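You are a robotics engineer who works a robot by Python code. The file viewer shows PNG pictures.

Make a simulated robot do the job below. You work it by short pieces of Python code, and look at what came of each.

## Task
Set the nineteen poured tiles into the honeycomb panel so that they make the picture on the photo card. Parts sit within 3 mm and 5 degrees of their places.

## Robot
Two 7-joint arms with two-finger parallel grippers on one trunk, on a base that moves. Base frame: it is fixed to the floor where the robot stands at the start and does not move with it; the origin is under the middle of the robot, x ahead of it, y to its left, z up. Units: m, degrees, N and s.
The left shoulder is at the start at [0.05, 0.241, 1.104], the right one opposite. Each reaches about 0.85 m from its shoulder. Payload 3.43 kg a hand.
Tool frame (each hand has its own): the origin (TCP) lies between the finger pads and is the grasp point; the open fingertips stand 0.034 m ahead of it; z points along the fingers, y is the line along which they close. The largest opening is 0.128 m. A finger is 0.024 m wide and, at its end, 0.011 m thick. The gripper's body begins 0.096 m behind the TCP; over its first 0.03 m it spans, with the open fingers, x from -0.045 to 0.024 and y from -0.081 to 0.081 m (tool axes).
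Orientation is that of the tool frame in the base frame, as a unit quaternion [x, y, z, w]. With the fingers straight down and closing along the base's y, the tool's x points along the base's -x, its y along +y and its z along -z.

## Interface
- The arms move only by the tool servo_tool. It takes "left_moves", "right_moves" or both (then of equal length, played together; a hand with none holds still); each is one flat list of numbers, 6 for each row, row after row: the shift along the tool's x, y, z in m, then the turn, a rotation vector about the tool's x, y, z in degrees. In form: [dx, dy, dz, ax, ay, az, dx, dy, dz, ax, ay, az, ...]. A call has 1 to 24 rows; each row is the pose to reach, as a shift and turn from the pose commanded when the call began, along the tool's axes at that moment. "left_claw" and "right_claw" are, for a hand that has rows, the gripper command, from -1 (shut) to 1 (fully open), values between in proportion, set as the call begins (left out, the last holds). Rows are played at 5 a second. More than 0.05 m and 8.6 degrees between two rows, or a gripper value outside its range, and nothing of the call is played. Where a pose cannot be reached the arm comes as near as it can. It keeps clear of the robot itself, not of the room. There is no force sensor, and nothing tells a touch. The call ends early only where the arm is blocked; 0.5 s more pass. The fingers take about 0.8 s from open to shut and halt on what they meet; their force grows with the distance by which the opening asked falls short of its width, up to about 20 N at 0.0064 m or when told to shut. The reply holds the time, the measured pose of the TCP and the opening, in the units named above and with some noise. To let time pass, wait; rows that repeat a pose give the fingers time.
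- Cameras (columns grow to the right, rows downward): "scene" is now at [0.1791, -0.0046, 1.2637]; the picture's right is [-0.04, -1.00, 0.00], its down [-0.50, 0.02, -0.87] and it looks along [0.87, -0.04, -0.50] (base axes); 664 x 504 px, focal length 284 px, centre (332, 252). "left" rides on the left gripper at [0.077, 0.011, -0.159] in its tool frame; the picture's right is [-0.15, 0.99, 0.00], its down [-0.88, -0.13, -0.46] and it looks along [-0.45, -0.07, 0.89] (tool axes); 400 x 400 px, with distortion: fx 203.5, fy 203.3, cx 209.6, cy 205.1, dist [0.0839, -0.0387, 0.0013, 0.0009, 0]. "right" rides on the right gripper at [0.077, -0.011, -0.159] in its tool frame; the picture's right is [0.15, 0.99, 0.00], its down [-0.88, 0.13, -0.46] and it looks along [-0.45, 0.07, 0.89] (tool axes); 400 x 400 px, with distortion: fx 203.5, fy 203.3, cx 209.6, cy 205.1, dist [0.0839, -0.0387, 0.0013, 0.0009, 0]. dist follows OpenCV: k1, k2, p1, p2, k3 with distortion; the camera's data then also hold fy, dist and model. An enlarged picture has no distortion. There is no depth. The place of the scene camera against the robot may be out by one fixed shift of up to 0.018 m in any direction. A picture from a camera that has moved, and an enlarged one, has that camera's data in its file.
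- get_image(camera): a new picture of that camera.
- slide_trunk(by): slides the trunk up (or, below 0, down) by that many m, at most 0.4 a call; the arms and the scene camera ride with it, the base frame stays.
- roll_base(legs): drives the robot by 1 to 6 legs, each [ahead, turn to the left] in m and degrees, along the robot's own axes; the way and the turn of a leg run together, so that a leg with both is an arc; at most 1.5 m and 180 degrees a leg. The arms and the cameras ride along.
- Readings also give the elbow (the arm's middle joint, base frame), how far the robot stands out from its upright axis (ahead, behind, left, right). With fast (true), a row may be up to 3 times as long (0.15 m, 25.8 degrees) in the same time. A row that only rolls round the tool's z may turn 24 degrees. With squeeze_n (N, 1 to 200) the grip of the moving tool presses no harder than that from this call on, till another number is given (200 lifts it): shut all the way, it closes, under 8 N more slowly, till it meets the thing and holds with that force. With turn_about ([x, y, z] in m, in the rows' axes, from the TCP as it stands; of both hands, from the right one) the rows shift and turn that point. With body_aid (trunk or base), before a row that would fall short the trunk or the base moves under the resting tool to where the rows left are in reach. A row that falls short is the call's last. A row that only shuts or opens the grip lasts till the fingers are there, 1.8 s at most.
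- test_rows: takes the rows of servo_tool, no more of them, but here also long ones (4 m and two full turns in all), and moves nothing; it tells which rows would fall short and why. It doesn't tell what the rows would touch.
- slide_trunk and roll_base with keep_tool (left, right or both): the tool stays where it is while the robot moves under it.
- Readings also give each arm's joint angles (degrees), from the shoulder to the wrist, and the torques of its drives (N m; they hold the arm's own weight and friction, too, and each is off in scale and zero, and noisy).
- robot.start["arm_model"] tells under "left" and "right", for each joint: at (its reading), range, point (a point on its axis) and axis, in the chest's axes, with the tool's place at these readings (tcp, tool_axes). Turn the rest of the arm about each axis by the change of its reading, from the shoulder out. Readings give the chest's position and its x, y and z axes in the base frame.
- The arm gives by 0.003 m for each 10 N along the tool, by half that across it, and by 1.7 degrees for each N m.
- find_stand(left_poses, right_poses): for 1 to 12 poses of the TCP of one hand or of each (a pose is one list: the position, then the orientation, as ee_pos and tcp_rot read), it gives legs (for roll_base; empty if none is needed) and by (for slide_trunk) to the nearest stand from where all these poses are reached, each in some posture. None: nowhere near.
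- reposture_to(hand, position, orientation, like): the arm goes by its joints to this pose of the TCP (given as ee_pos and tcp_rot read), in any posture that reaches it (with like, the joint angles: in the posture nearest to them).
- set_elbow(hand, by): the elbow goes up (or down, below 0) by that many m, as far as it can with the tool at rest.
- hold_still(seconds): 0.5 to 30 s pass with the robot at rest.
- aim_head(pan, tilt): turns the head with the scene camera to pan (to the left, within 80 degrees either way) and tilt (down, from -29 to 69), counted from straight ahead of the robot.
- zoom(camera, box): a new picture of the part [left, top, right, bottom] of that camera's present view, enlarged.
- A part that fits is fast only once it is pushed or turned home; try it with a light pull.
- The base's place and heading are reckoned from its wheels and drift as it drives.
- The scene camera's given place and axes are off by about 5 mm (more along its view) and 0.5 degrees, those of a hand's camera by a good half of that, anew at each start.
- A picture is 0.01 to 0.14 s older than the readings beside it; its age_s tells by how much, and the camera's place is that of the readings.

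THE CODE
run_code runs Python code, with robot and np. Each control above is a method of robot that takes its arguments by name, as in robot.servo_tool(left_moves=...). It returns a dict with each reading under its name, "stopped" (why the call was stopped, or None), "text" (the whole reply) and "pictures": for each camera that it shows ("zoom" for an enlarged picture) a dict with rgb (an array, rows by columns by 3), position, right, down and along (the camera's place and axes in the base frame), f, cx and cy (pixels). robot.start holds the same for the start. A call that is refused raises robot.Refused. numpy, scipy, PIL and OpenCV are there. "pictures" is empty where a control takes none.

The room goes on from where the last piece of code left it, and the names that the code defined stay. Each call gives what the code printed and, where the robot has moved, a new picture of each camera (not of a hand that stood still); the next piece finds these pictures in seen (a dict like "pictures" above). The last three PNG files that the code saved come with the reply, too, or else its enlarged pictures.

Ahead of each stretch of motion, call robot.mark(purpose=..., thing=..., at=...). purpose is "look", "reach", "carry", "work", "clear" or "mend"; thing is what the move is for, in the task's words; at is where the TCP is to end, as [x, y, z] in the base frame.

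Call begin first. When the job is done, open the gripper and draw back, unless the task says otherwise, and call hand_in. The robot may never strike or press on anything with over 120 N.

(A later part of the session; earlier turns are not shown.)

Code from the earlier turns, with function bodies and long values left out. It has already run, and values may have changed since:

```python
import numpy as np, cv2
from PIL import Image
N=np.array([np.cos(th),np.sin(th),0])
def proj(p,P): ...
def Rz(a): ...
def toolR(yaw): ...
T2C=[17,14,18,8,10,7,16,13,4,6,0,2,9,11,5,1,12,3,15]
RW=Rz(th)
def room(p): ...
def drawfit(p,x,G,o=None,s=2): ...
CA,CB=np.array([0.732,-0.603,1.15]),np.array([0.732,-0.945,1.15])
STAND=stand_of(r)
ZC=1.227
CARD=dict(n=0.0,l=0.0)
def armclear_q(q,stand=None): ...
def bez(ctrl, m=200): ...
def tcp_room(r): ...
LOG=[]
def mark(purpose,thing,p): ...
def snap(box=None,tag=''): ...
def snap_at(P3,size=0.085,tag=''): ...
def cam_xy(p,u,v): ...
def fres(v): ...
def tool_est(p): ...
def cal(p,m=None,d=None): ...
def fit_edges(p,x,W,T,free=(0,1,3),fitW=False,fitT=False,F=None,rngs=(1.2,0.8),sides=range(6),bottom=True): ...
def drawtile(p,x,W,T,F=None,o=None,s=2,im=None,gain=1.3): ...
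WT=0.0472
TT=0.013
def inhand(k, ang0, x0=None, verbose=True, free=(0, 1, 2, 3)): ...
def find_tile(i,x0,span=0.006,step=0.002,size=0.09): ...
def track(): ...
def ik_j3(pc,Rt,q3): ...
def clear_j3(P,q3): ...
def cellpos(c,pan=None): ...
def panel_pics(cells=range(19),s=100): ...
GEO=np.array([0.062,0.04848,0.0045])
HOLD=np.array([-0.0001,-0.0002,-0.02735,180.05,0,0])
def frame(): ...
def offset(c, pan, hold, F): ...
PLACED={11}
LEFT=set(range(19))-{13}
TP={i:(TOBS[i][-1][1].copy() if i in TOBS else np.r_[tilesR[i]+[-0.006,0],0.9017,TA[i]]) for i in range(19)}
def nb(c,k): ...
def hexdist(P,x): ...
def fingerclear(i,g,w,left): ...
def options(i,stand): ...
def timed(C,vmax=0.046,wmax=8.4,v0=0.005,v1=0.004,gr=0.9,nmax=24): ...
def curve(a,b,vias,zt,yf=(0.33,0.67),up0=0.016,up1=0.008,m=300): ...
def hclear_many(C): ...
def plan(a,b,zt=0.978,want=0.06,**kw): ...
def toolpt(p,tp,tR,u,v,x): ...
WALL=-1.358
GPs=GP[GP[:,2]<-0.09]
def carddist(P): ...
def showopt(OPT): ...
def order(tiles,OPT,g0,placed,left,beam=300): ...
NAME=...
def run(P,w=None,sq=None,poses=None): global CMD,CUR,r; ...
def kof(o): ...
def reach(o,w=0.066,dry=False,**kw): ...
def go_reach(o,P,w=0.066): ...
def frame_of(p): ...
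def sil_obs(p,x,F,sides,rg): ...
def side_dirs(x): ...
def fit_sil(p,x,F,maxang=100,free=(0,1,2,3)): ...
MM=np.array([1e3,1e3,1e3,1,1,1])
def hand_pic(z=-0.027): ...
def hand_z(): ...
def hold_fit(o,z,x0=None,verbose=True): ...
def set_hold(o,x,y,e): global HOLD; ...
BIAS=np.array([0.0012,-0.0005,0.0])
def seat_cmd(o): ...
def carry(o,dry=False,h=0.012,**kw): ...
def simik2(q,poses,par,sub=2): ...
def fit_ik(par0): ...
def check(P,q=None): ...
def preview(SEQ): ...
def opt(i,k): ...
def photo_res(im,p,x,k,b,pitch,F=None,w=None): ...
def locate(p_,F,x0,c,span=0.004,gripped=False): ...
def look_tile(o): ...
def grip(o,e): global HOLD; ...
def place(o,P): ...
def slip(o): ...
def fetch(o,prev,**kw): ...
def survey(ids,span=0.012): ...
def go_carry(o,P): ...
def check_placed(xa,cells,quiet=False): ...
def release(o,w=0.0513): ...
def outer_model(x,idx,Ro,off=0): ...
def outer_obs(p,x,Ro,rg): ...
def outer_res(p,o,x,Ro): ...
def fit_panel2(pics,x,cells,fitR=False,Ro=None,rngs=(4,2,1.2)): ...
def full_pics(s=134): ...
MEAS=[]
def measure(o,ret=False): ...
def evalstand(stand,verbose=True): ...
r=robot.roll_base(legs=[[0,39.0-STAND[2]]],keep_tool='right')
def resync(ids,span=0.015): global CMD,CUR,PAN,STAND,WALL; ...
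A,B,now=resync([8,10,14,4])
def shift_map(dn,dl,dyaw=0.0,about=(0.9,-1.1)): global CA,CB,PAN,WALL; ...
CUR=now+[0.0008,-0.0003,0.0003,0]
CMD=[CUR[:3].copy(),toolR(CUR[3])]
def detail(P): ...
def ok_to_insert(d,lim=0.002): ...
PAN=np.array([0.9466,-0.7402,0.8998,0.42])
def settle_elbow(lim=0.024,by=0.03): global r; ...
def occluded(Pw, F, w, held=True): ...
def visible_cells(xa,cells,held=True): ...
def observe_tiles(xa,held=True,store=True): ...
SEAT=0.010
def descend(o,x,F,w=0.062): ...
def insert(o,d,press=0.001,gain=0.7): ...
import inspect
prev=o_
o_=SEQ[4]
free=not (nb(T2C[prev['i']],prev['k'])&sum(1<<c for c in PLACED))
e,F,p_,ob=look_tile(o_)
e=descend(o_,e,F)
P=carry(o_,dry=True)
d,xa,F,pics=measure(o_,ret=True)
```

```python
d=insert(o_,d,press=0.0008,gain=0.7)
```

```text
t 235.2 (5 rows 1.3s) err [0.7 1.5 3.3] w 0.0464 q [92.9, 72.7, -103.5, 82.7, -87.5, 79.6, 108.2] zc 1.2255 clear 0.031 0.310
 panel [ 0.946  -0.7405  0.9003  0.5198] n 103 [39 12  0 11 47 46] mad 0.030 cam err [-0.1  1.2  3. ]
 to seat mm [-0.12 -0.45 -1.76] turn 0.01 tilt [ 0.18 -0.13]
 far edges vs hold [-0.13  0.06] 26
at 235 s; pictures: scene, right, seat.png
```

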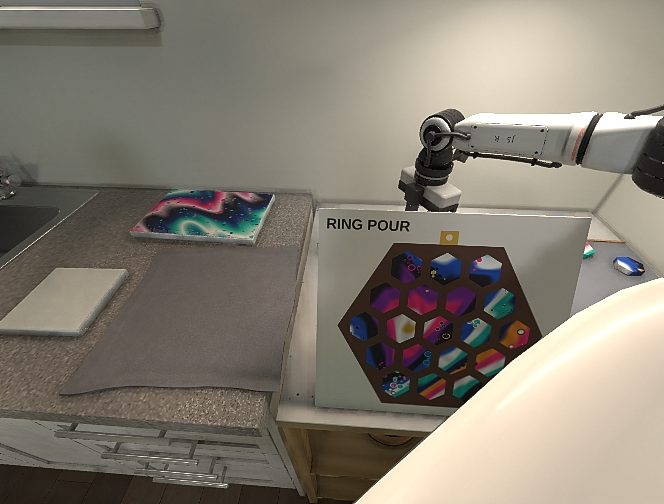

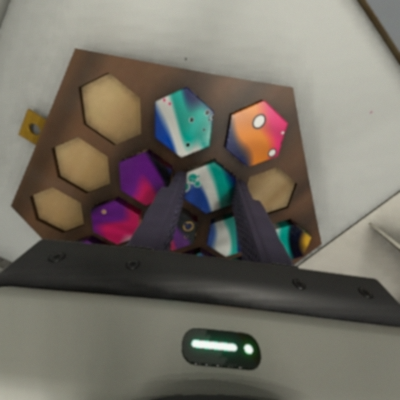

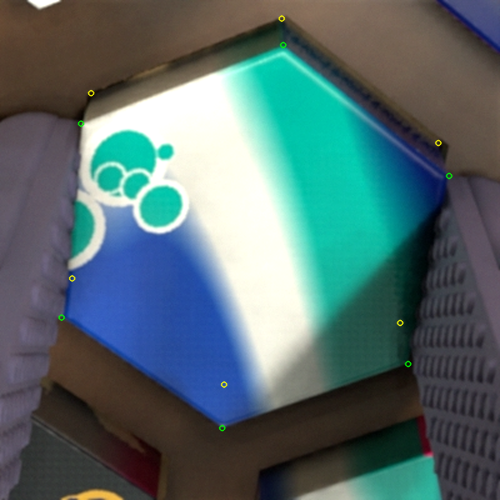

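```python
print(GEO,TT,WT,SEAT,BIAS,CUR,HOLD)
for L in LOG[-40:]:
    rr=L['r'];p,Rt=tcp_room(rr)
    if len(L['P'])>=4 and L['P'][-1][2]<0.94 and rr['right_grip_width']<0.048: print(round(rr['time'],1),L['P'][-1].round(4),((p-L['cmd'][0])*1e3).round(1),(p[2]).round(4),rr.get('right_drive torques', None))
print([k for k in r])
d,xa,F,pics=measure(o_,ret=True)
a=snap('right',[165,140,255,230]) if False else None
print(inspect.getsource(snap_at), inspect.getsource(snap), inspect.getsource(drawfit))
```

```text
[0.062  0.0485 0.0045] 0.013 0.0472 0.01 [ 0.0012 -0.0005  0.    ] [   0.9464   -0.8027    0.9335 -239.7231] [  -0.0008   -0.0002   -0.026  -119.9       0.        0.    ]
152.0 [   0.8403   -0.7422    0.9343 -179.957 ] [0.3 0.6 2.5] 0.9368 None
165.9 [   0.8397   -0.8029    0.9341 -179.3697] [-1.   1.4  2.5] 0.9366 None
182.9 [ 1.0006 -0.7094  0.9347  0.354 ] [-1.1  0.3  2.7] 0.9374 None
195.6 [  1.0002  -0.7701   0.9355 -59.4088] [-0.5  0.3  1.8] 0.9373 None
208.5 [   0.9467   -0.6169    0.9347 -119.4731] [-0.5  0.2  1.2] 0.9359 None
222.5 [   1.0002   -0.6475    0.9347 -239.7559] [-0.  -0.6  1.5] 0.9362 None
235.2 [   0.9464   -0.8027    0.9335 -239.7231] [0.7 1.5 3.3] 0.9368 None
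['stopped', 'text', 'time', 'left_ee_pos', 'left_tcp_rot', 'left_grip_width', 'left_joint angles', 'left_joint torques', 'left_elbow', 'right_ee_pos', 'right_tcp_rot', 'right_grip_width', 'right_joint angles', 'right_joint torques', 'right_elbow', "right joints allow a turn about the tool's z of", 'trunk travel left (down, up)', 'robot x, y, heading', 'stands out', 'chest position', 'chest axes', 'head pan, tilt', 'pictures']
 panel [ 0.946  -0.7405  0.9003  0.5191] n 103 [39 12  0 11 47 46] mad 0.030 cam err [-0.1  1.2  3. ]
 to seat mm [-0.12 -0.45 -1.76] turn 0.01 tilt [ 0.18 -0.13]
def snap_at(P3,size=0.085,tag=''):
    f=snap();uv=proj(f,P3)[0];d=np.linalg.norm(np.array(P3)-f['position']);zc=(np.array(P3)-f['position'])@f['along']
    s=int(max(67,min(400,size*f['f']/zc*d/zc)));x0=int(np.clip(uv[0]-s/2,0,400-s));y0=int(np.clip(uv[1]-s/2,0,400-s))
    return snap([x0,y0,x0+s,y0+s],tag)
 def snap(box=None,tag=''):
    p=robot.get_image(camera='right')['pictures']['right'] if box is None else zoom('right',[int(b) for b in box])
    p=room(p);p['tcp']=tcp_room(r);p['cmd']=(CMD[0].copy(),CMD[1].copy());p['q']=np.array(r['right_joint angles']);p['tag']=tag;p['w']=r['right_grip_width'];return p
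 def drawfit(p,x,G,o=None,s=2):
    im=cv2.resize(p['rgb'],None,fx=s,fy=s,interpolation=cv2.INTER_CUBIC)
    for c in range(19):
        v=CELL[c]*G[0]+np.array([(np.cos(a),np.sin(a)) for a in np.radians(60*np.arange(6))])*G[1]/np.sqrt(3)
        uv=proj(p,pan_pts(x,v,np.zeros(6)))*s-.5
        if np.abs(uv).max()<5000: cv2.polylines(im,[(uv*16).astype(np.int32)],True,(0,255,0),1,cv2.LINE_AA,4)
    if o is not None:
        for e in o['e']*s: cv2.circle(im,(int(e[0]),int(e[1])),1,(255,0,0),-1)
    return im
at 235 s; pictures: 1055_zoom.png, 1056_zoom.png, 1057_zoom.png
```

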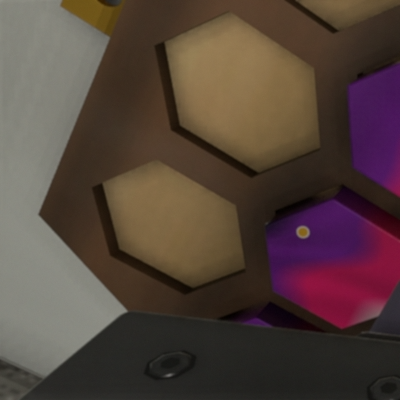

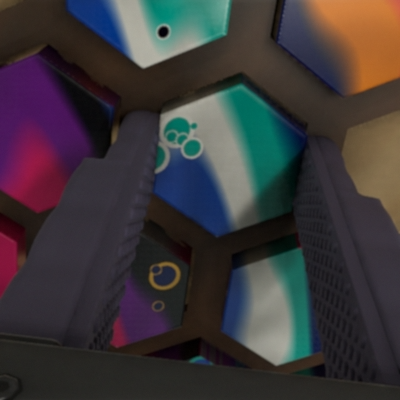

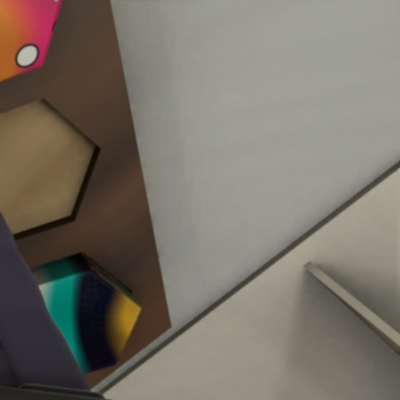

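```python
for xa_,pics_,pl in MEAS:
    F_=frame_of(pics_[0]);h=F_[0][2]-xa_[2]
    if h<0.041:
        R_=F_[1];print(len(pl),xa_.round(4),'tcp',F_[0].round(4),'h %.1f'%(h*1e3),'yaw %.0f'%np.degrees(np.arctan2(R_[1,0],R_[0,0])),'cmdz %.4f'%pics_[0]['cmd'][0][2],pics_[0]['w'])
for L in LOG[-60:]:
    rr=L['r']
    if L['P'][-1][2]<0.95 and L['P'][-1][1]>-0.9: print(round(rr['time'],1),L['P'][-1].round(4),rr['right_grip_width'],rr['right_joint torques'])
```

```text
9 [ 0.9463 -0.7394  0.8991  0.5731] tcp [ 0.8391 -0.7417  0.9341] h 35.0 yaw -180 cmdz 0.9343 0.0513
9 [ 0.9464 -0.739   0.9003  0.5137] tcp [ 0.8384 -0.8019  0.9365] h 36.1 yaw -179 cmdz 0.9341 0.0465
10 [ 0.9465 -0.7406  0.9005  0.363 ] tcp [ 0.9999 -0.7095  0.9376] h 37.1 yaw 0 cmdz 0.9347 0.0465
11 [ 0.9468 -0.7404  0.9003  0.4485] tcp [ 1.     -0.7701  0.9373] h 37.0 yaw -59 cmdz 0.9355 0.0463
12 [ 0.947  -0.7401  0.9002  0.4622] tcp [ 0.9465 -0.6169  0.9356] h 35.4 yaw -119 cmdz 0.9347 0.0464
13 [ 0.9464 -0.7417  0.9017  0.6077] tcp [ 0.9989 -0.6484  0.9368] h 35.1 yaw 120 cmdz 0.9347 0.0465
14 [ 0.946  -0.7405  0.9003  0.5198] tcp [ 0.9462 -0.8015  0.9365] h 36.2 yaw 120 cmdz 0.9335 0.0464
14 [ 0.946  -0.7405  0.9003  0.5191] tcp [ 0.9462 -0.8015  0.9365] h 36.2 yaw 120 cmdz 0.9335 0.0464
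107.6 [ 0.8937 -0.7111  0.9471  0.6   ] 0.0464 [20.23, 0.49, 4.1, -1.34, -0.1, 0.05, -0.05]
108.7 [ 0.8936 -0.7117  0.9355  0.6675] 0.0464 [18.58, 0.17, 3.53, -0.73, -0.2, -0.13, 0.0]
110.3 [ 0.8936 -0.7117  0.9355  0.6675] 0.0509 [20.09, -0.36, 3.95, -0.84, -0.06, 0.02, -0.02]
122.1 [   0.9465   -0.6808    0.9489 -119.4   ] 0.0465 [23.12, 0.04, 3.3, -0.68, -0.12, -0.1, -0.06]
124.2 [   0.9475   -0.6788    0.9375 -119.5748] 0.0466 [18.87, -0.99, 2.3, -2.67, -0.08, -0.45, -0.05]
125.3 [   0.9472   -0.6797    0.9363 -119.5748] 0.0465 [21.96, -0.62, 2.38, -2.63, -0.11, -0.28, -0.02]
126.4 [   0.9472   -0.6797    0.9363 -119.5748] 0.0502 [23.23, 0.64, 2.83, -2.9, -0.08, 0.07, -0.05]
137.0 [   0.8949   -0.7727    0.9475 -119.4   ] 0.0465 [18.84, -0.02, 4.66, -0.36, -0.19, -0.05, -0.02]
138.3 [   0.8948   -0.7705    0.9363 -119.4535] 0.0465 [18.74, -0.15, 4.45, -0.37, -0.13, -0.02, -0.07]
139.3 [   0.8948   -0.7705    0.9363 -119.4535] 0.0534 [18.94, 0.36, 4.48, 0.17, -0.11, 0.01, -0.04]
150.5 [   0.8404   -0.7407    0.9472 -179.55  ] 0.0466 [18.16, 0.2, 4.51, 0.0, -0.18, -0.04, -0.01]
152.0 [   0.8403   -0.7422    0.9343 -179.957 ] 0.0466 [13.95, -0.54, 3.23, -0.57, -0.3, -0.34, -0.07]
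152.8 [   0.8403   -0.7422    0.9343 -179.957 ] 0.0513 [16.7, -0.48, 4.03, -0.17, 0.0, 0.14, 0.0]
165.9 [   0.8397   -0.8029    0.9341 -179.3697] 0.0465 [13.79, -1.67, 3.48, -0.47, -0.11, -0.2, -0.03]
166.6 [   0.8397   -0.8029    0.9341 -179.3697] 0.0516 [15.11, -1.72, 3.66, 0.11, -0.1, -0.05, -0.05]
181.7 [ 1.001  -0.7092  0.948   0.45  ] 0.0465 [18.89, 0.38, 3.48, -1.17, -0.1, -0.04, -0.07]
182.9 [ 1.0006 -0.7094  0.9347  0.354 ] 0.0465 [15.86, 0.13, 2.9, -0.29, 0.0, -0.21, -0.09]
184.0 [ 1.0006 -0.7094  0.9347  0.354 ] 0.0536 [19.11, -0.55, 3.24, -1.32, -0.11, 0.13, -0.05]
194.4 [  1.0005  -0.7698   0.9481 -59.55  ] 0.0463 [16.6, -1.0, 3.9, -0.92, -0.16, -0.05, -0.07]
195.6 [  1.0002  -0.7701   0.9355 -59.4088] 0.0463 [15.33, -0.96, 3.52, -1.8, -0.13, 0.0, -0.11]
196.4 [  1.0002  -0.7701   0.9355 -59.4088] 0.0515 [16.88, -0.26, 3.77, -1.0, -0.08, 0.06, -0.06]
207.3 [   0.9473   -0.6165    0.9472 -119.68  ] 0.0464 [19.82, 0.52, 3.8, -0.75, -0.19, -0.1, -0.03]
208.5 [   0.9467   -0.6169    0.9347 -119.4731] 0.0464 [20.16, -0.15, 4.01, -0.85, 0.0, -0.01, -0.06]
209.2 [   0.9467   -0.6169    0.9347 -119.4731] 0.0516 [20.53, 0.02, 3.98, -0.69, -0.13, 0.04, -0.05]
222.5 [   1.0002   -0.6475    0.9347 -239.7559] 0.0465 [17.98, -0.1, 2.69, -0.94, -0.05, -0.2, -0.03]
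224.0 [   1.0002   -0.6475    0.9347 -239.7559] 0.0517 [20.86, 0.31, 3.02, -2.16, -0.1, 0.08, -0.1]
233.9 [   0.9477   -0.8021    0.9478 -239.68  ] 0.0464 [14.11, -0.42, 4.29, -0.04, -0.12, -0.04, -0.05]
235.2 [   0.9464   -0.8027    0.9335 -239.7231] 0.0464 [11.63, 0.14, 3.54, 1.01, -0.05, -0.2, -0.05]
at 235 s; pictures: none, as the robot has not moved
```

```python
p_,F=release(o_)
Image.fromarray(drawtile(p_,HOLD,WT,TT,F,gain=1.8,s=1.25)).save('seat.png')
prev=o_
evalstand(STAND)
```

```text
t 236.0 (1 rows 0.8s) err [ 0.5 -0.2  0.1] w 0.0514 q [92.8, 72.7, -103.6, 82.9, -87.7, 79.3, 108.3] zc 1.2253 clear 0.030 0.310
 far edges vs hold [0.75 0.01] 26
-0.70 39  |302 j138 479 c50 |358 j141 531 c57 |370 j125 549 c48 |479 j126 609 c-9 |540 j122 586 c31 |540 j109 536 c48 |615 j  - 594 c26 |568 j 90 568 c43 |607 j 77 423 c30
at 236 s; pictures: scene, right, seat.png
```

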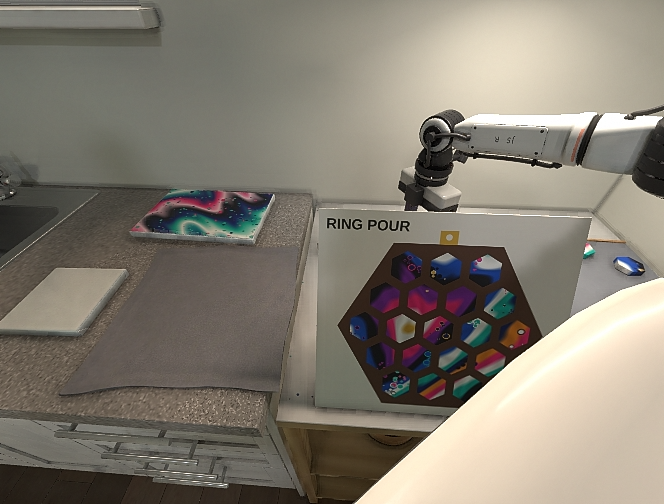

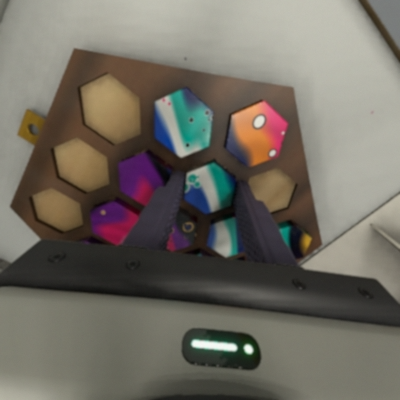

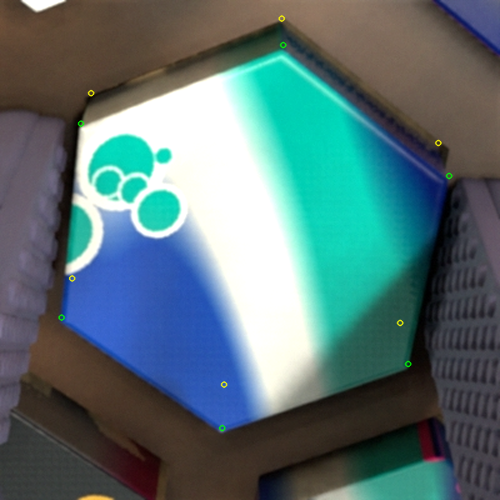

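```python
REM=[10,11,15,18]
print(STAND, r['robot x, y, heading'], r['stands out'], r['left_ee_pos'])
for l_ in (-0.74,-0.75,-0.76,-0.77):
    for psi in (46,48,50,52,54):
        evalstand((0.278,l_,psi))
OPT={i:options(i,(0.278,-0.757,50.5)) for i in REM};showopt(OPT)
SEQ2,_=order(REM,OPT,CUR[3],PLACED,LEFT,beam=1500)
```

```text
(np.float64(0.2795049682771107), np.float64(-0.6980731571321243), 39.0) [0.6545, -0.3741, 77.3] [0.56, 0.28, 0.458, 0.601] [0.5204, 0.1803, 1.2516]
-0.74 46  |455 j136 599 c21 |516 j133 572 c36 |591 j106 582 c34 |584 j 99 409 c33
-0.74 48  |458 j139 593 c28 |519 j136 567 c36 |593 j108 576 c35 |585 j102 404 c27
-0.74 50  |460 j142 586 c30 |523 j138 562 c35 |595 j110 571 c35 |586 j105 399 c20
-0.74 52  |463 j144 580 c32 |527 j140 557 c34 |597 j112 565 c35 |587 j107 395 c13
-0.74 54  |467 j147 574 c34 |531 j142 553 c32 |600 j113 560 c35 |589 j110 391 c 4
-0.75 46  |448 j136 602 c16 |508 j134 573 c36 |584 j108 585 c33 |579 j100 410 c38
-0.75 48  |450 j139 596 c25 |511 j136 568 c36 |586 j110 579 c34 |579 j103 404 c33
-0.75 50  |453 j142 589 c29 |515 j139 563 c35 |588 j112 573 c35 |580 j106 400 c27
-0.75 52  |456 j144 583 c31 |518 j141 558 c34 |590 j114 567 c35 |581 j109 395 c20
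-0.75 54  |459 j147 577 c33 |523 j143 554 c32 |593 j116 562 c35 |583 j111 391 c12
-0.76 46  |441 j136 606 c 9 |500 j135 575 c36 |577 j109 587 c31 |573 j101 411 c43
-0.76 48  |443 j139 599 c21 |503 j137 569 c36 |579 j112 581 c33 |573 j104 406 c38
-0.76 50  |446 j142 593 c27 |507 j139 564 c36 |581 j114 575 c34 |574 j107 401 c32
-0.76 52  |448 j144 586 c30 |510 j142 559 c35 |583 j116 570 c35 |575 j109 396 c26
-0.76 54  |452 j147 580 c32 |514 j144 555 c33 |586 j118 564 c35 |577 j112 392 c19
-0.77 46  |435 j136 609 c-9 |493 j135 576 c36 |571 j110 590 c29 |568 j102 412 c47
-0.77 48  |436 j139 603 c16 |496 j138 571 c36 |572 j113 584 c32 |568 j105 407 c43
-0.77 50  |439 j142 596 c24 |499 j140 565 c36 |574 j115 578 c34 |569 j108 402 c38
-0.77 52  |441 j145 590 c28 |502 j142 560 c35 |576 j117 572 c35 |570 j110 397 c32
-0.77 54  |444 j147 584 c31 |506 j144 556 c33 |579 j119 567 c35 |571 j113 392 c25
10> 0  |-307    0 j 126 -153 c62 99 f26 |-247 -299 j  66  146 c65 99 f32 |-187 -239 j   6   86 c94 99 f14 |-127 -179 j -53   26 c99 99 f26 | -67 -119 j-113  -33 c99 99 f32 |  -7  -59 j-173  -93 c94 99 f14
11> 2  |-126    0 j -70 -148 c20 99 f26 | -66 -299 j-130  151 c29 99 f31 |-366 -239 j 169   91 c12 99 f14 |-306 -179 j 109   31 c-20 99 f26 |-246 -119 j  49  -28 c-17 99 f31 |-186  -59 j -10  -88 c12 99 f14
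15> 1  |-265    0 j  62 -146 c-18 99 f36 |-205 -299 j   2  153 c14 99 f17 |-145 -239 j -57   93 c15 99 f48 | -85 -179 j-117   33 c33 99 f36 | -25 -119 j-177  -26 c14 99 f17 |-325  -59 j 122  -86 c 1 99 f48
18>15  |-362    0 j 170 -120 c92 61 f20 |-302 -299 j 110  179 c55 79 f50 |-242 -239 j  50  119 c63 79 f23 |-182 -179 j  -9   59 c92 99 f20 |-122 -119 j -69    0 c99 79 f50 | -62  -59 j-129  -60 c99 79 f23
18 15 k 3 g -182>-180 j7 -10>59 clear 0.092 0.113 finger 0.021 nn 1
11 2 k 0 g -126>0 j7 -70>-148 clear 0.021 0.222 finger 0.027 nn 0
15 1 k 3 g -86>-180 j7 -118>33 clear 0.034 0.274 finger 0.050 nn 1
10 0 k 2 g -187>-240 j7 7>86 clear 0.095 0.238 finger 0.050 nn 1
at 236 s; pictures: none, as the robot has not moved
```

```python
print(WALL,CARD,CA,CB,ZC)
print(GPs.shape)
for z0,z1 in ((0,0.04),(-0.05,0),(-0.095,-0.05),(-0.13,-0.095),(-0.17,-0.13),(-0.22,-0.17),(-0.4,-0.22)):
    s=GPs[(GPs[:,2]>=z0)&(GPs[:,2]<z1)]
    if len(s): print(z0,z1,len(s),s.min(0).round(3),s.max(0).round(3))
print({i:TP[i].round(4) for i in REM})
```

```text
-1.3585 {'n': np.float64(-0.0014999999999999458), 'l': np.float64(-0.0004999999999999449)} [ 0.7305 -0.6035  1.15  ] [ 0.7305 -0.9455  1.15  ] 1.227
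(300, 3)
-0.13 -0.095 68 [-0.046 -0.065 -0.117] [ 0.025  0.065 -0.096]
-0.17 -0.13 115 [-0.046 -0.065 -0.17 ] [ 0.102  0.065 -0.131]
-0.22 -0.17 63 [-0.05  -0.049 -0.21 ] [ 0.102  0.049 -0.181]
-0.4 -0.22 54 [-0.05  -0.049 -0.27 ] [ 0.05   0.049 -0.23 ]
{10: array([ 0.8062, -1.1964,  0.9026, 52.8331]), 11: array([   0.8036,   -1.2791,    0.9026, -126.4334]), 15: array([ 0.9186, -1.275 ,  0.9026, 94.1953]), 18: array([ 0.9697, -1.2004,  0.9026, -2.3623])}
at 236 s; pictures: none, as the robot has not moved
```

```python
def sweep(q,p,g,stands):
    out=[]
    for st in stands:
        d=st[2]-STAND[2];pp=np.r_[(Rz(np.radians(d))@np.r_[p[0]-STAND[0],p[1]-STAND[1],0])[:2]+st[:2],p[2]]
        out.append((st[1],st[2],*pp[:2],armclear_q(q,st)[0],hclear_many(np.array([np.r_[pp,g+d]]))[0]))
    return np.array(out)
sts=[np.array([0.2795,-0.698,a]) for a in np.arange(39,89,7)]+[np.array([0.2775,-0.762,a]) for a in (88,80,72,64,58,51)]
for zt_ in (1.0,1.03,1.06):
    b=np.array([0.9464,-0.8027,zt_,-239.7])
    C=np.linspace(CUR,b,200);P=timed(C,v1=0.012)
    Q=check(P);print(sweep(Q[-1],b,b[3],sts).round(3)[:,[1,2,3,4,5]].T)
```

```text
rows 5 hand min 0.147 arm-card min 0.031 end 0.050 elbow-wall 0.282 jm [70. 73. 43. 60. 76. 26. 63.] q end [ 100.   74. -102.   84.  -87.   89.  109.] every row is in reach
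[[39.    46.    53.    60.    67.    74.    81.    88.    88.    80.    72.    64.    58.    51.   ]
 [ 0.946  0.954  0.952  0.94   0.917  0.886  0.845  0.796  0.794  0.849  0.894  0.926  0.942  0.952]
 [-0.803 -0.721 -0.638 -0.557 -0.477 -0.401 -0.33  -0.263 -0.327 -0.403 -0.487 -0.575 -0.644 -0.726]
 [ 0.05   0.032  0.031  0.03   0.029  0.029  0.029  0.031  0.03   0.029  0.029  0.03   0.03   0.033]
 [ 0.147  0.157  0.157  0.149  0.156  0.186  0.231  0.282  0.218  0.164  0.132  0.138  0.15   0.156]]
rows 6 hand min 0.147 arm-card min 0.031 end 0.054 elbow-wall 0.282 jm [66. 73. 43. 60. 76. 22. 63.] q end [ 104.   74. -101.   84.  -86.   93.  109.] every row is in reach
[[39.    46.    53.    60.    67.    74.    81.    88.    88.    80.    72.    64.    58.    51.   ]
 [ 0.946  0.954  0.952  0.94   0.917  0.886  0.845  0.796  0.794  0.849  0.894  0.926  0.942  0.952]
 [-0.803 -0.721 -0.638 -0.557 -0.477 -0.401 -0.33  -0.263 -0.327 -0.403 -0.487 -0.575 -0.644 -0.726]
 [ 0.054  0.038  0.036  0.035  0.034  0.033  0.034  0.035  0.035  0.034  0.034  0.035  0.035  0.037]
 [ 0.147  0.157  0.158  0.15   0.156  0.187  0.231  0.282  0.218  0.164  0.132  0.138  0.15   0.156]]
rows 7 hand min 0.147 arm-card min 0.031 end 0.058 elbow-wall 0.282 jm [63. 73. 43. 60. 76. 18. 63.] q end [ 107.   73. -100.   83.  -86.   97.  108.] every row is in reach
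[[39.    46.    53.    60.    67.    74.    81.    88.    88.    80.    72.    64.    58.    51.   ]
 [ 0.946  0.954  0.952  0.94   0.917  0.886  0.845  0.796  0.794  0.849  0.894  0.926  0.942  0.952]
 [-0.803 -0.721 -0.638 -0.557 -0.477 -0.401 -0.33  -0.263 -0.327 -0.403 -0.487 -0.575 -0.644 -0.726]
 [ 0.058  0.043  0.041  0.04   0.038  0.038  0.038  0.04   0.04   0.038  0.038  0.039  0.04   0.043]
 [ 0.147  0.157  0.158  0.15   0.156  0.186  0.231  0.282  0.218  0.164  0.132  0.138  0.15   0.156]]
at 236 s; pictures: scene
```

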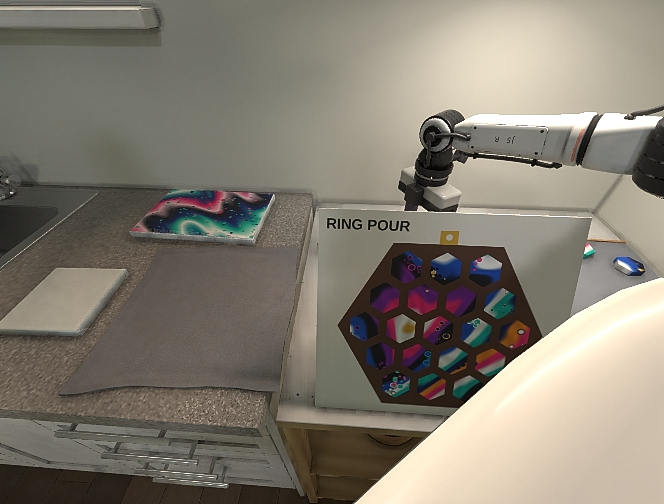

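```python
b=np.array([0.9464,-0.8027,1.065,-239.7]);P=timed(np.linspace(CUR,b,200),v1=0.012);print(P[:,2].round(4))
mark('clear',NAME[prev['i']],b);run(P)
print(sweep(r['right_joint angles'],b,b[3],sts).round(3)[:,[1,4,5]].T)
pics=full_pics();xa,_,n1,n2,m=fit_panel2(pics,PAN,[0,1,2,15]);print(xa.round(4),n1,n2,m);XA_BEFORE=xa.copy()
observe_tiles(xa,held=False,store=False);
```

```text
[0.9382 0.9472 0.9644 0.9973 1.0337 1.0539 1.065 ]
t 237.8 (7 rows 1.8s) err [-0.1  0.5  2.9] w 0.0514 q [108.3, 72.3, -99.6, 82.0, -85.4, 98.5, 108.1] zc 1.2244 clear 0.060 0.309
[[39.    46.    53.    60.    67.    74.    81.    88.    88.    80.    72.    64.    58.    51.   ]
 [ 0.06   0.046  0.043  0.042  0.04   0.04   0.04   0.042  0.042  0.041  0.04   0.041  0.043  0.045]
 [ 0.148  0.157  0.158  0.15   0.156  0.187  0.231  0.282  0.218  0.165  0.132  0.139  0.151  0.157]]
[ 0.9464 -0.7411  0.899   0.4655] 99 [36 39 28 25 39 48] 0.036899016450421734
 tiles 5:(0.0,0.1,0.2) 10:(0.1,0.6,-0.1) 11:(-0.1,-0.2,-0.1) 13:(-0.2,0.4,0.2)
at 238 s; pictures: scene, right, 1080_zoom.png, 1082_zoom.png, 1084_zoom.png
```

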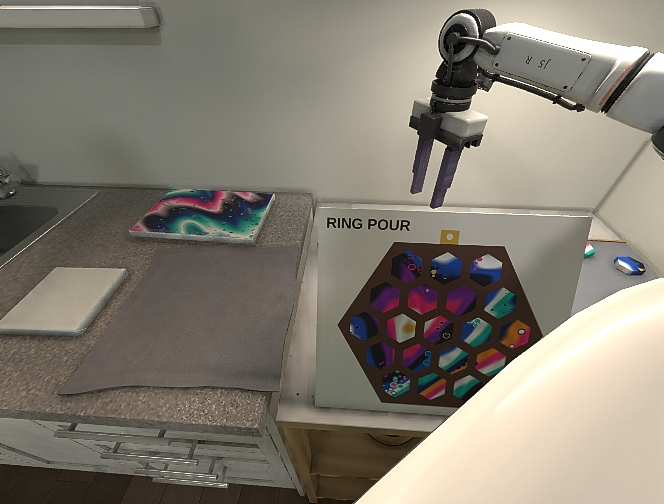

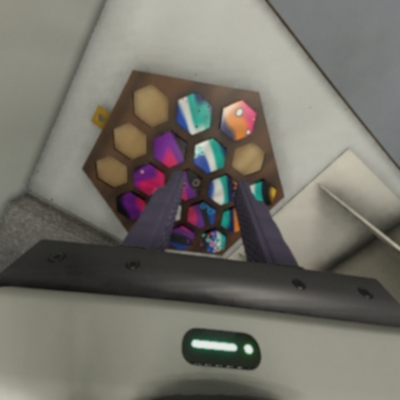

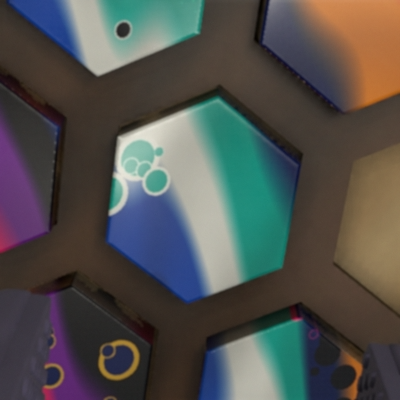

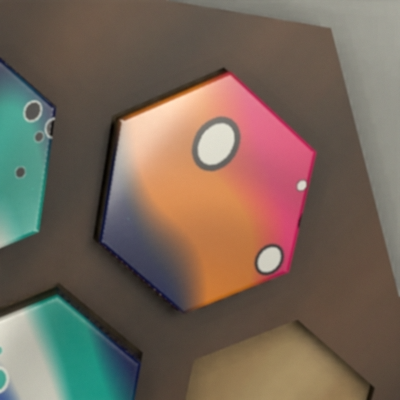

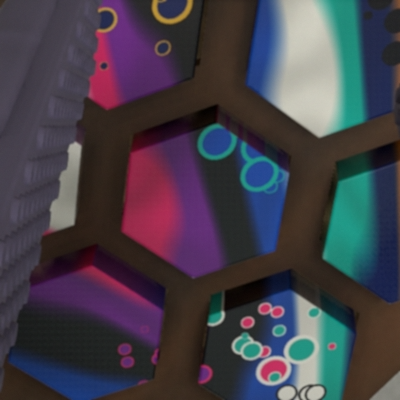

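```python
print(robot.start['text'][:2500])
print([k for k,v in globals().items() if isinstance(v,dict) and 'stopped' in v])
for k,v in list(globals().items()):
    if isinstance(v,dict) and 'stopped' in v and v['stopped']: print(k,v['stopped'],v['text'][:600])
im=robot.get_image(camera='left')['pictures']['left']['rgb'];Image.fromarray(cv2.resize(im,None,fx=2,fy=2,interpolation=cv2.INTER_CUBIC)).save('left.png')
```

```text
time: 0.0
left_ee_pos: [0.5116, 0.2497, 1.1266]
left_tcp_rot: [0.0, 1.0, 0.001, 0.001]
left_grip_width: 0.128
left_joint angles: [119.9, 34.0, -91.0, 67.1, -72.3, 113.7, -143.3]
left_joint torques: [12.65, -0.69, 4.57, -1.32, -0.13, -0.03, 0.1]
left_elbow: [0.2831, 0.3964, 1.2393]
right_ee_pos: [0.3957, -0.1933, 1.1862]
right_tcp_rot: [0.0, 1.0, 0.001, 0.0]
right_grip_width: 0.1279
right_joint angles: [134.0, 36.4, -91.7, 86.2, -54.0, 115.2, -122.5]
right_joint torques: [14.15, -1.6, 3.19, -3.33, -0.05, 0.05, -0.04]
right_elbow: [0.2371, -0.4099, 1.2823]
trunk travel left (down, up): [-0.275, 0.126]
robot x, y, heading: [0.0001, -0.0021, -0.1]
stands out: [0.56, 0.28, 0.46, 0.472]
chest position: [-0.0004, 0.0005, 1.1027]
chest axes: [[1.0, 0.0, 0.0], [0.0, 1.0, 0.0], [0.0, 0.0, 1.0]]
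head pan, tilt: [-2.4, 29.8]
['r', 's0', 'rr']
at 238 s; pictures: left.png
```

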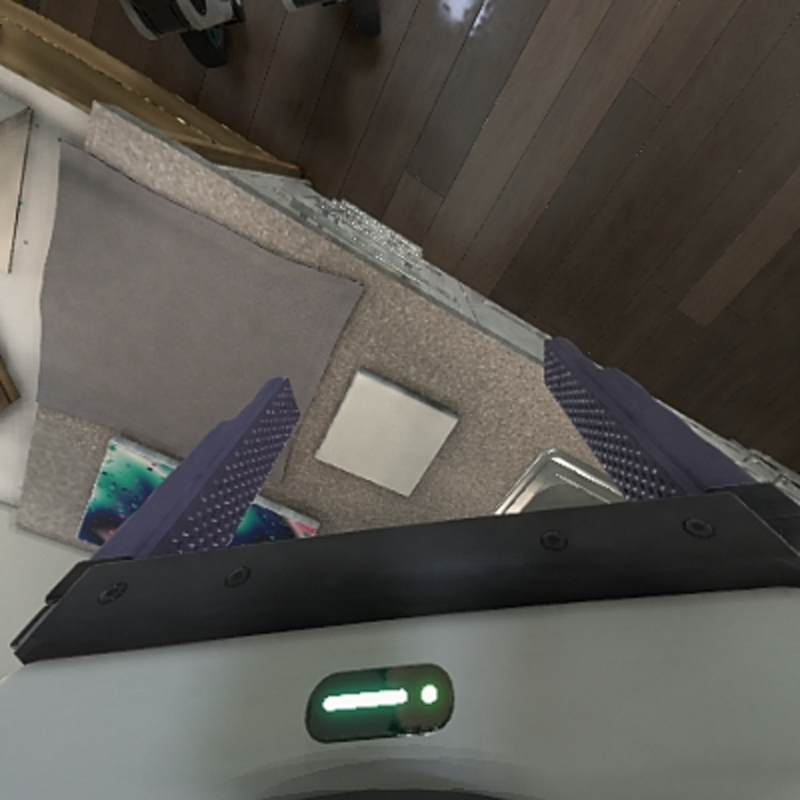

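```python
pl=robot.zoom(camera='left',box=[20,0,220,200])['pictures']['zoom']
Image.fromarray(cv2.resize(pl['rgb'],None,fx=2,fy=2,interpolation=cv2.INTER_CUBIC)).save('left.png')
plr=room(pl)
im=cv2.resize(np.clip((pl['rgb']/255.)**0.6*255,0,255).astype(np.uint8),None,fx=2,fy=2,interpolation=cv2.INTER_CUBIC)
a=np.radians(np.arange(0,360,3))
for rad,col in ((0.28,(0,255,0)),(0.2,(255,255,0))):
    for z_ in (0.0,):
        pts=np.c_[STAND[0]+rad*np.cos(a),STAND[1]+rad*np.sin(a),np.full(len(a),z_)]
        for u in proj(plr,pts)*2:
            if np.abs(u).max()<3000: cv2.circle(im,(int(u[0]),int(u[1])),2,col,-1)
for n_ in (0.56,0.60):
    for u in proj(plr,np.c_[np.full(40,n_),np.linspace(-1.2,-0.2,40),np.zeros(40)])*2:
        if np.abs(u).max()<3000: cv2.circle(im,(int(u[0]),int(u[1])),2,(255,0,0),-1)
Image.fromarray(im).save('left.png')
```

```text
at 238 s; pictures: left.png
```

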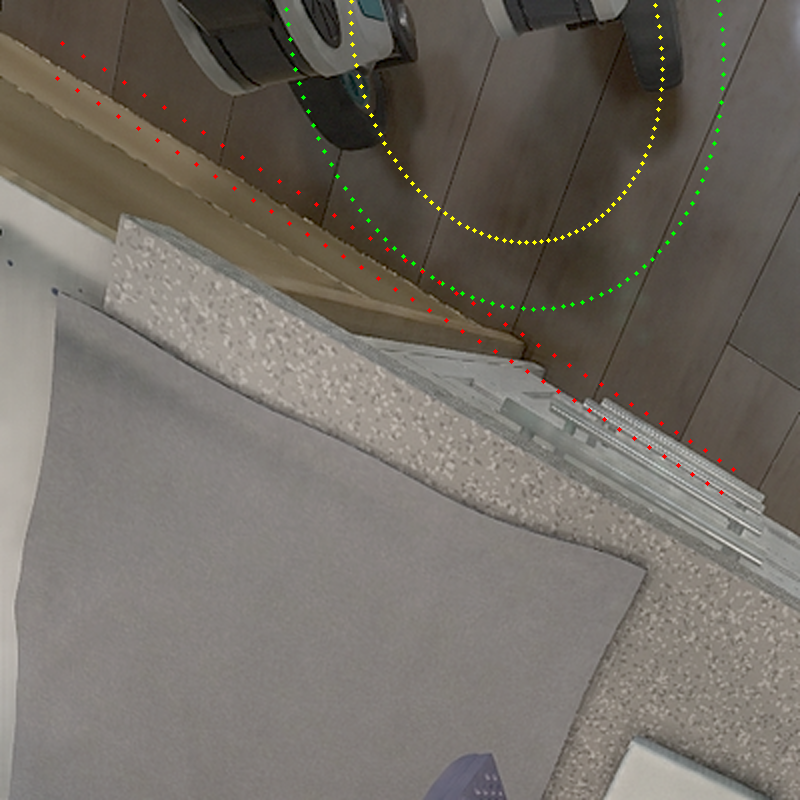

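```python
mark('reach',NAME[18],np.r_[TP[18][:2],0.929])
r=robot.roll_base(legs=[[0,49],[-0.064,0],[0,-37]])
print(r['text'])
```

```text
time: 243.2
left_ee_pos: [0.4439, 0.0885, 1.2509]
left_tcp_rot: [-0.703, 0.711, 0.0, 0.0]
left_grip_width: 0.128
left_joint angles: [119.7, 33.7, -90.0, 66.4, -72.9, 114.5, -143.5]
left_joint torques: [12.38, -0.57, 4.5, -1.36, -0.16, -0.05, 0.15]
left_elbow: [0.2955, -0.1365, 1.3559]
right_ee_pos: [1.1953, 0.0196, 1.0659]
right_tcp_rot: [0.997, -0.08, -0.002, -0.001]
right_grip_width: 0.0514
right_joint angles: [108.0, 72.5, -99.4, 82.2, -85.5, 98.4, 108.1]
right_joint torques: [13.48, -3.07, 4.53, -0.27, -0.13, 0.01, -0.02]
right_elbow: [1.2209, -0.2746, 1.2549]
trunk travel left (down, up): [-0.396, 0.005]
robot x, y, heading: [0.6897, -0.4269, 89.4]
stands out: [0.56, 0.28, 0.458, 0.601]
chest position: [0.69, -0.4268, 1.2244]
chest axes: [[0.0122, 0.9999, 0.0], [-0.9999, 0.0122, -0.0001], [-0.0001, 0.0, 1.0]]
head pan, tilt: [-35.0, 42.1]
at 243 s; pictures: scene, right, left
```

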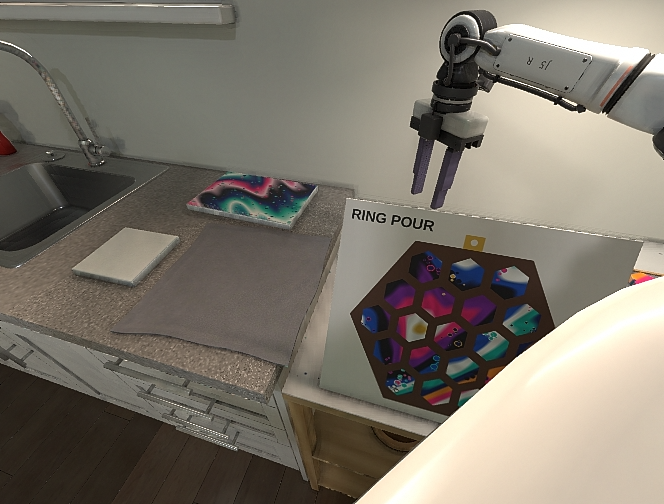

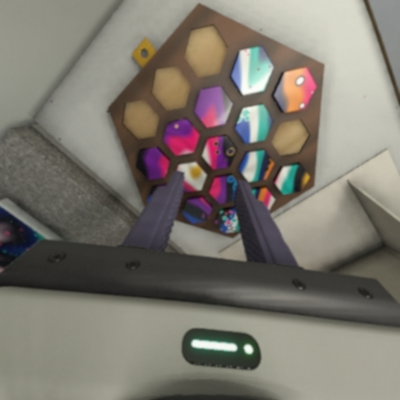

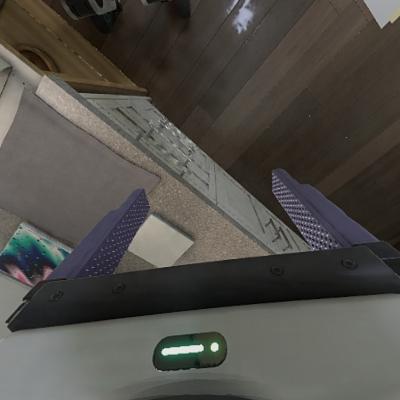

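```python
OLD=(STAND,CUR.copy(),CMD[0].copy())
A,B,now=resync([])
CUR=now.copy();CMD=[CUR[:3].copy(),toolR(CUR[3])]
pics=full_pics();F=frame_of(pics[0]);print(F[0],tcp_room(r)[0])
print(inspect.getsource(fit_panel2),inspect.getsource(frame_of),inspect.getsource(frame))
Image.fromarray(drawfit(cal(snap([100,0,340,240])),XA_BEFORE,GEO)).save('fit.png')
xa,_,n1,n2,m=fit_panel2(pics,XA_BEFORE,[0,1,2,15]);print(xa.round(4),n1,n2,m,((xa-XA_BEFORE)*MM[:4]).round(2))
```

```text
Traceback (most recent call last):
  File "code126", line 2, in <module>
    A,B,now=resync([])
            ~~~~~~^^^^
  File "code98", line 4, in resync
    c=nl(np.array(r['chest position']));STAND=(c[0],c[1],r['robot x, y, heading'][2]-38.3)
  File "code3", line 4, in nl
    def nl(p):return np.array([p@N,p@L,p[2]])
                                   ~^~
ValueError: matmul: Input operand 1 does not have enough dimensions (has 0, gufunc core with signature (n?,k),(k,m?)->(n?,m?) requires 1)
at 243 s; pictures: none, as the robot has not moved
```

```python
L=RW[:,1].copy();print(N,L,RW)
import dis,types
mine=set('L rr p Rt a b f F_ R_ h pl s z0 z1 sts C Q im pts u col rad k v m n1 n2 A B free psi OLD plr sweep d e F P xa pics ob p_ ex'.split())
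def gl(co):
    s=set(i.argval for i in dis.get_instructions(co) if i.opname=='LOAD_GLOBAL')
    for c in co.co_consts:
        if isinstance(c,types.CodeType): s|=gl(c)
    return s
for k_,v_ in list(globals().items()):
    if isinstance(v_,types.FunctionType) and v_.__code__.co_filename.startswith('code'):
        x_=gl(v_.__code__)&mine
        if x_: print(k_,x_)
A,B,now=resync([])
CUR=now.copy();CMD=[CUR[:3].copy(),toolR(CUR[3])]
pics=full_pics();F=frame_of(pics[0]);print(F[0],tcp_room(r)[0])
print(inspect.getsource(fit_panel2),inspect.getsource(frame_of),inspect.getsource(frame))
Image.fromarray(drawfit(cal(snap([100,0,340,240])),XA_BEFORE,GEO)).save('fit.png')
xa,_,n1,n2,m=fit_panel2(pics,XA_BEFORE,[0,1,2,15]);print(xa.round(4),n1,n2,m,((xa-XA_BEFORE)*MM[:4]).round(2))
```

```text
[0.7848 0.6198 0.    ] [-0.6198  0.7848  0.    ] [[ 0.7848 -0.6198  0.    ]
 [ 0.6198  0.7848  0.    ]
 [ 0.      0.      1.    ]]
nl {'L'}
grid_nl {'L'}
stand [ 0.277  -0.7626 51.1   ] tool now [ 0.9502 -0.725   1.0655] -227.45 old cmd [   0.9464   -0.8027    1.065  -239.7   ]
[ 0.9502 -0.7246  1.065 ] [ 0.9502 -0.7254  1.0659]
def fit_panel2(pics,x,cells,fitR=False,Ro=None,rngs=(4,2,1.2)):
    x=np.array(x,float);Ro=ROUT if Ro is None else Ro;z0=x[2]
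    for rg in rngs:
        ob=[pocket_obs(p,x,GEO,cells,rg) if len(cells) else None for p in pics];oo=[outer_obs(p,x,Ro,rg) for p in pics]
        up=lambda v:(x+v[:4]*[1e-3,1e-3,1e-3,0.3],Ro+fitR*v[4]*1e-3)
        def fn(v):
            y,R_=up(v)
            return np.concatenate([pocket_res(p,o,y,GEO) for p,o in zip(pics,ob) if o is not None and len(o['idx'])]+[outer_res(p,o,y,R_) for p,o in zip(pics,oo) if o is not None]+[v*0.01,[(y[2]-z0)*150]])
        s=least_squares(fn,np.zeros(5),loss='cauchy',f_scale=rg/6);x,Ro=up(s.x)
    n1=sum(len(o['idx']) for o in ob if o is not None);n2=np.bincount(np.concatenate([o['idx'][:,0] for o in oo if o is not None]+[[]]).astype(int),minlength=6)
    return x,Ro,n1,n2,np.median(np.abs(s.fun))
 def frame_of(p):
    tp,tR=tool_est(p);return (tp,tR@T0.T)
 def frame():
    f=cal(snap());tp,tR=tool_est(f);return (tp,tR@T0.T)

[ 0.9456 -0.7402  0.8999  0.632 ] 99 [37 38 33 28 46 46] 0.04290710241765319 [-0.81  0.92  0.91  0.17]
at 243 s; pictures: fit.png
```

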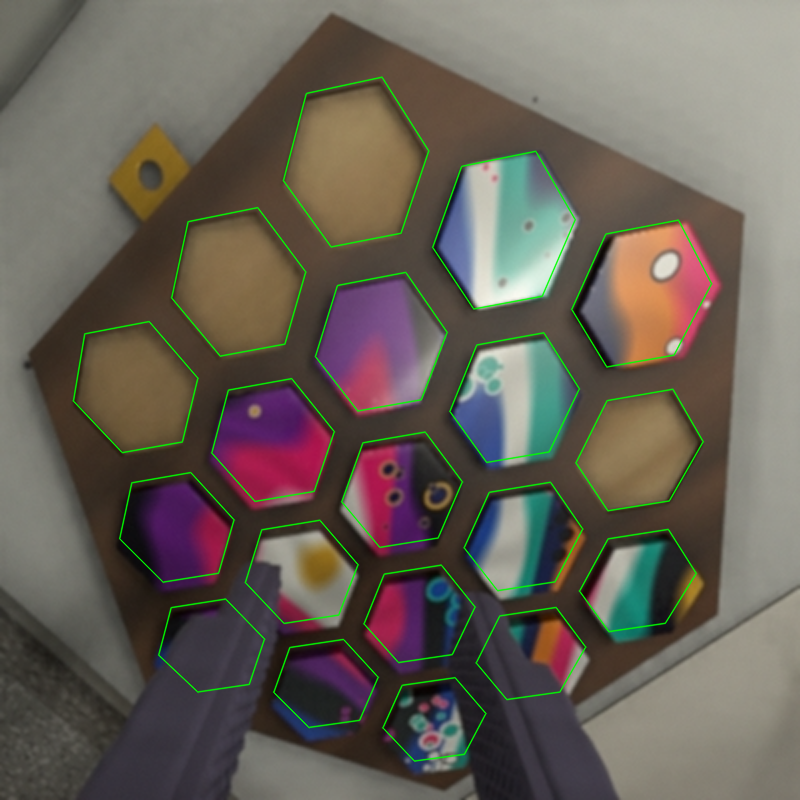

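```python
PAN[:]=[0.9464,-0.7405,0.8998,0.48]
shift_map(-0.0008,0.0006,0.1,about=(0.9464,-0.7405))
CUR=np.array([0.9507,-0.725,1.065,-227.55]);CMD=[CUR[:3].copy(),toolR(CUR[3])]
print(PAN,WALL);evalstand(STAND)
OPT={i:options(i,STAND) for i in REM};showopt(OPT)
SEQ2,_=order(REM,OPT,CUR[3],PLACED,LEFT,beam=1500)
for i in REM: print(i,[(k,[c for c in range(19) if nb(T2C[i],k)>>c&1]) for k in range(3)])
```

```text
[ 0.9456 -0.7399  0.8998  0.58  ] -1.3580673083868846
-0.76 51  |446 j143 590 c28 |507 j141 562 c35 |581 j115 573 c35 |574 j108 398 c30
10> 0  |-307    0 j 127 -153 c62 99 f26 |-247 -299 j  67  146 c65 99 f32 |-187 -239 j   7   86 c94 99 f14 |-127 -179 j -52   26 c99 99 f26 | -67 -119 j-112  -33 c99 99 f32 |  -7  -59 j-172  -93 c94 99 f14
11> 2  |-126    0 j -69 -147 c20 99 f26 | -66 -299 j-129  152 c29 99 f31 |-366 -239 j 170   92 c11 99 f14 |-306 -179 j 110   32 c-20 99 f26 |-246 -119 j  50  -27 c-17 99 f31 |-186  -59 j  -9  -87 c11 99 f14
15> 1  |-265    0 j  63 -146 c-18 99 f36 |-205 -299 j   3  153 c14 99 f17 |-145 -239 j -56   93 c15 99 f48 | -85 -179 j-116   33 c33 99 f36 | -25 -119 j-176  -26 c14 99 f17 |-325  -59 j 123  -86 c 1 99 f48
18>15  |-362    0 j 171 -120 c92 60 f20 |-302 -299 j 111  179 c56 79 f50 |-242 -239 j  51  119 c64 79 f23 |-182 -179 j  -8   59 c92 99 f20 |-122 -119 j -68    0 c99 79 f50 | -62  -59 j-128  -60 c99 79 f23
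18 15 k 3 g -182>-179 j7 -9>60 clear 0.092 0.113 finger 0.021 nn 1
11 2 k 0 g -126>1 j7 -70>-148 clear 0.021 0.222 finger 0.027 nn 0
15 1 k 3 g -86>-179 j7 -117>34 clear 0.034 0.273 finger 0.050 nn 1
10 0 k 2 g -187>-239 j7 7>86 clear 0.094 0.238 finger 0.050 nn 1
10 [(0, [1]), (1, [3]), (2, [4])]
11 [(0, [1]), (1, [5]), (2, [6])]
15 [(0, [0, 2]), (1, [4]), (2, [5])]
18 [(0, [14]), (1, [11, 18]), (2, [10])]
at 243 s; pictures: none, as the robot has not moved
```

```python
o_=SEQ2[0]
def glide(o,zh=0.948,zm=1.0):
    i=o['i'];g=TP[i][3]+60*o['k'];g+=360*np.round((o['ga']-g)/360)
    a_=CUR.copy();b_=np.r_[TP[i][:2],zh,g]
    m1=a_+0.4*(b_-a_);m1[2]=a_[2]-0.01;m2=a_+0.85*(b_-a_);m2[2]=zm+0.02
    Cc=bez([a_,m1,m2,np.r_[b_[:2],zm,g],b_+[0,0,0.008,0]],400)
    Cc=np.vstack([Cc,np.linspace(Cc[-1],b_,20)[1:]])
    return timed(Cc,v0=0.016)
P=glide(o_);check(P);detail(P)
```

```text
rows 16 hand min 0.092 arm-card min 0.043 end 0.098 elbow-wall 0.169 jm [57. 36. 42. 45. 59. 10. 66.] q end [ 112.  110. -105.   47. -100.   90.   -9.] every row is in reach
[[   0.951   -0.74     1.064 -226.117    0.158    0.043  108.209   75.1    -99.594]
 [   0.952   -0.769    1.063 -223.395    0.16     0.043  108.994   79.424  -99.55 ]
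 [   0.954   -0.812    1.06  -219.267    0.164    0.048  110.103   85.669  -99.279]
 [   0.956   -0.856    1.056 -215.095    0.168    0.056  111.107   91.491  -98.748]
 [   0.958   -0.899    1.053 -210.927    0.173    0.067  111.911   96.742  -97.943]
 [   0.959   -0.943    1.048 -206.765    0.18     0.078  112.433  101.321  -96.891]
 [   0.961   -0.986    1.043 -202.613    0.186    0.087  112.606  105.138  -95.672]
 [   0.963   -1.03     1.036 -198.477    0.202    0.095  112.398  108.119  -94.432]
 [   0.965   -1.073    1.029 -194.352    0.216    0.101  111.864  110.164  -93.231]
 [   0.966   -1.116    1.021 -190.238    0.173    0.104  111.067  111.152  -92.149]
 [   0.968   -1.159    1.011 -186.152    0.132    0.104  110.104  110.917  -91.449]
 [   0.969   -1.191    0.991 -183.095    0.101    0.101  109.942  109.994  -94.054]
 [   0.97    -1.199    0.97  -182.368    0.093    0.099  111.114  109.735  -98.904]
 [   0.97    -1.2      0.958 -182.265    0.092    0.099  111.945  109.756 -102.006]
 [   0.97    -1.2      0.952 -182.262    0.092    0.098  112.339  109.781 -103.73 ]
 [   0.97    -1.2      0.948 -182.262    0.092    0.098  112.463  109.775 -104.675]]
at 243 s; pictures: scene
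```

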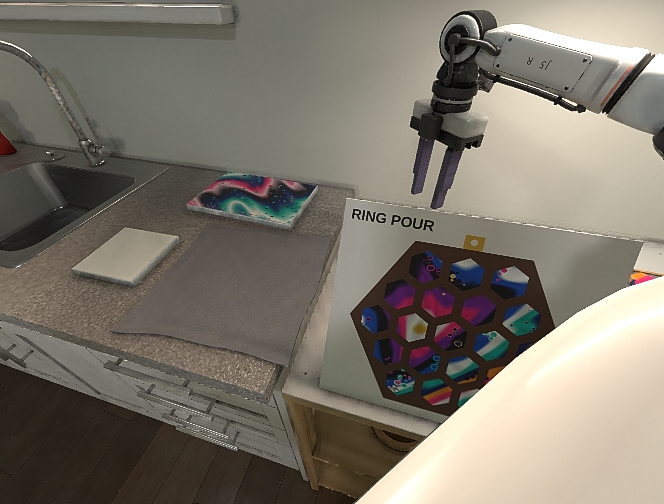

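```python
go_reach(o_,P,w=0.062)
e,F,p_,ob=look_tile(o_)
Image.fromarray(drawtile(p_,e,WT,TT,F,ob,s=1.25)).save('look.png')
survey([15,10,11])
f_=cal(snap([200,0,400,200]));im=cv2.resize(f_['rgb'],None,fx=2,fy=2,interpolation=cv2.INTER_CUBIC)
for l_,z_,col in ((WALL,0.883,(0,255,0)),(WALL-0.02,0.883,(255,0,0)),(WALL,1.0,(0,255,255))):
    for u in proj(f_,np.c_[np.linspace(0.6,1.2,40),np.full(40,l_),np.full(40,z_)])*2:
        if np.abs(u).max()<3000: cv2.circle(im,(int(u[0]),int(u[1])),2,col,-1)
Image.fromarray(im).save('wall.png')
```

```text
t 246.8 (16 rows 3.6s) err [-0.6 -0.7 -2.9] w 0.0622 q [113.2, 109.5, -105.5, 45.9, -99.6, 89.5, -9.3] zc 1.2273 clear 0.097 0.198
  photo [  -0.62   -0.59  -43.77 -180.71] q 0.996 edges [  -1.03   -0.24  -43.77 -180.03] n 104 mad 0.15 
15 [  0.9214  -1.2603   0.9026 102.6122] moved [ 2.7 14.1  0.   8.3] q 0.904 n 11 mad 0.04
10 [ 0.819  -1.2008  0.9026 31.7785] moved [ 12.8  -4.8   0.  -21.2] q 0.941 n 5 mad 0.01
11 [   0.8032   -1.2884    0.9026 -151.7064] moved [ -0.6  -9.7   0.  -25.4] q 0.918 n 10 mad 0.03
at 247 s; pictures: scene, right, look.png, wall.png
```

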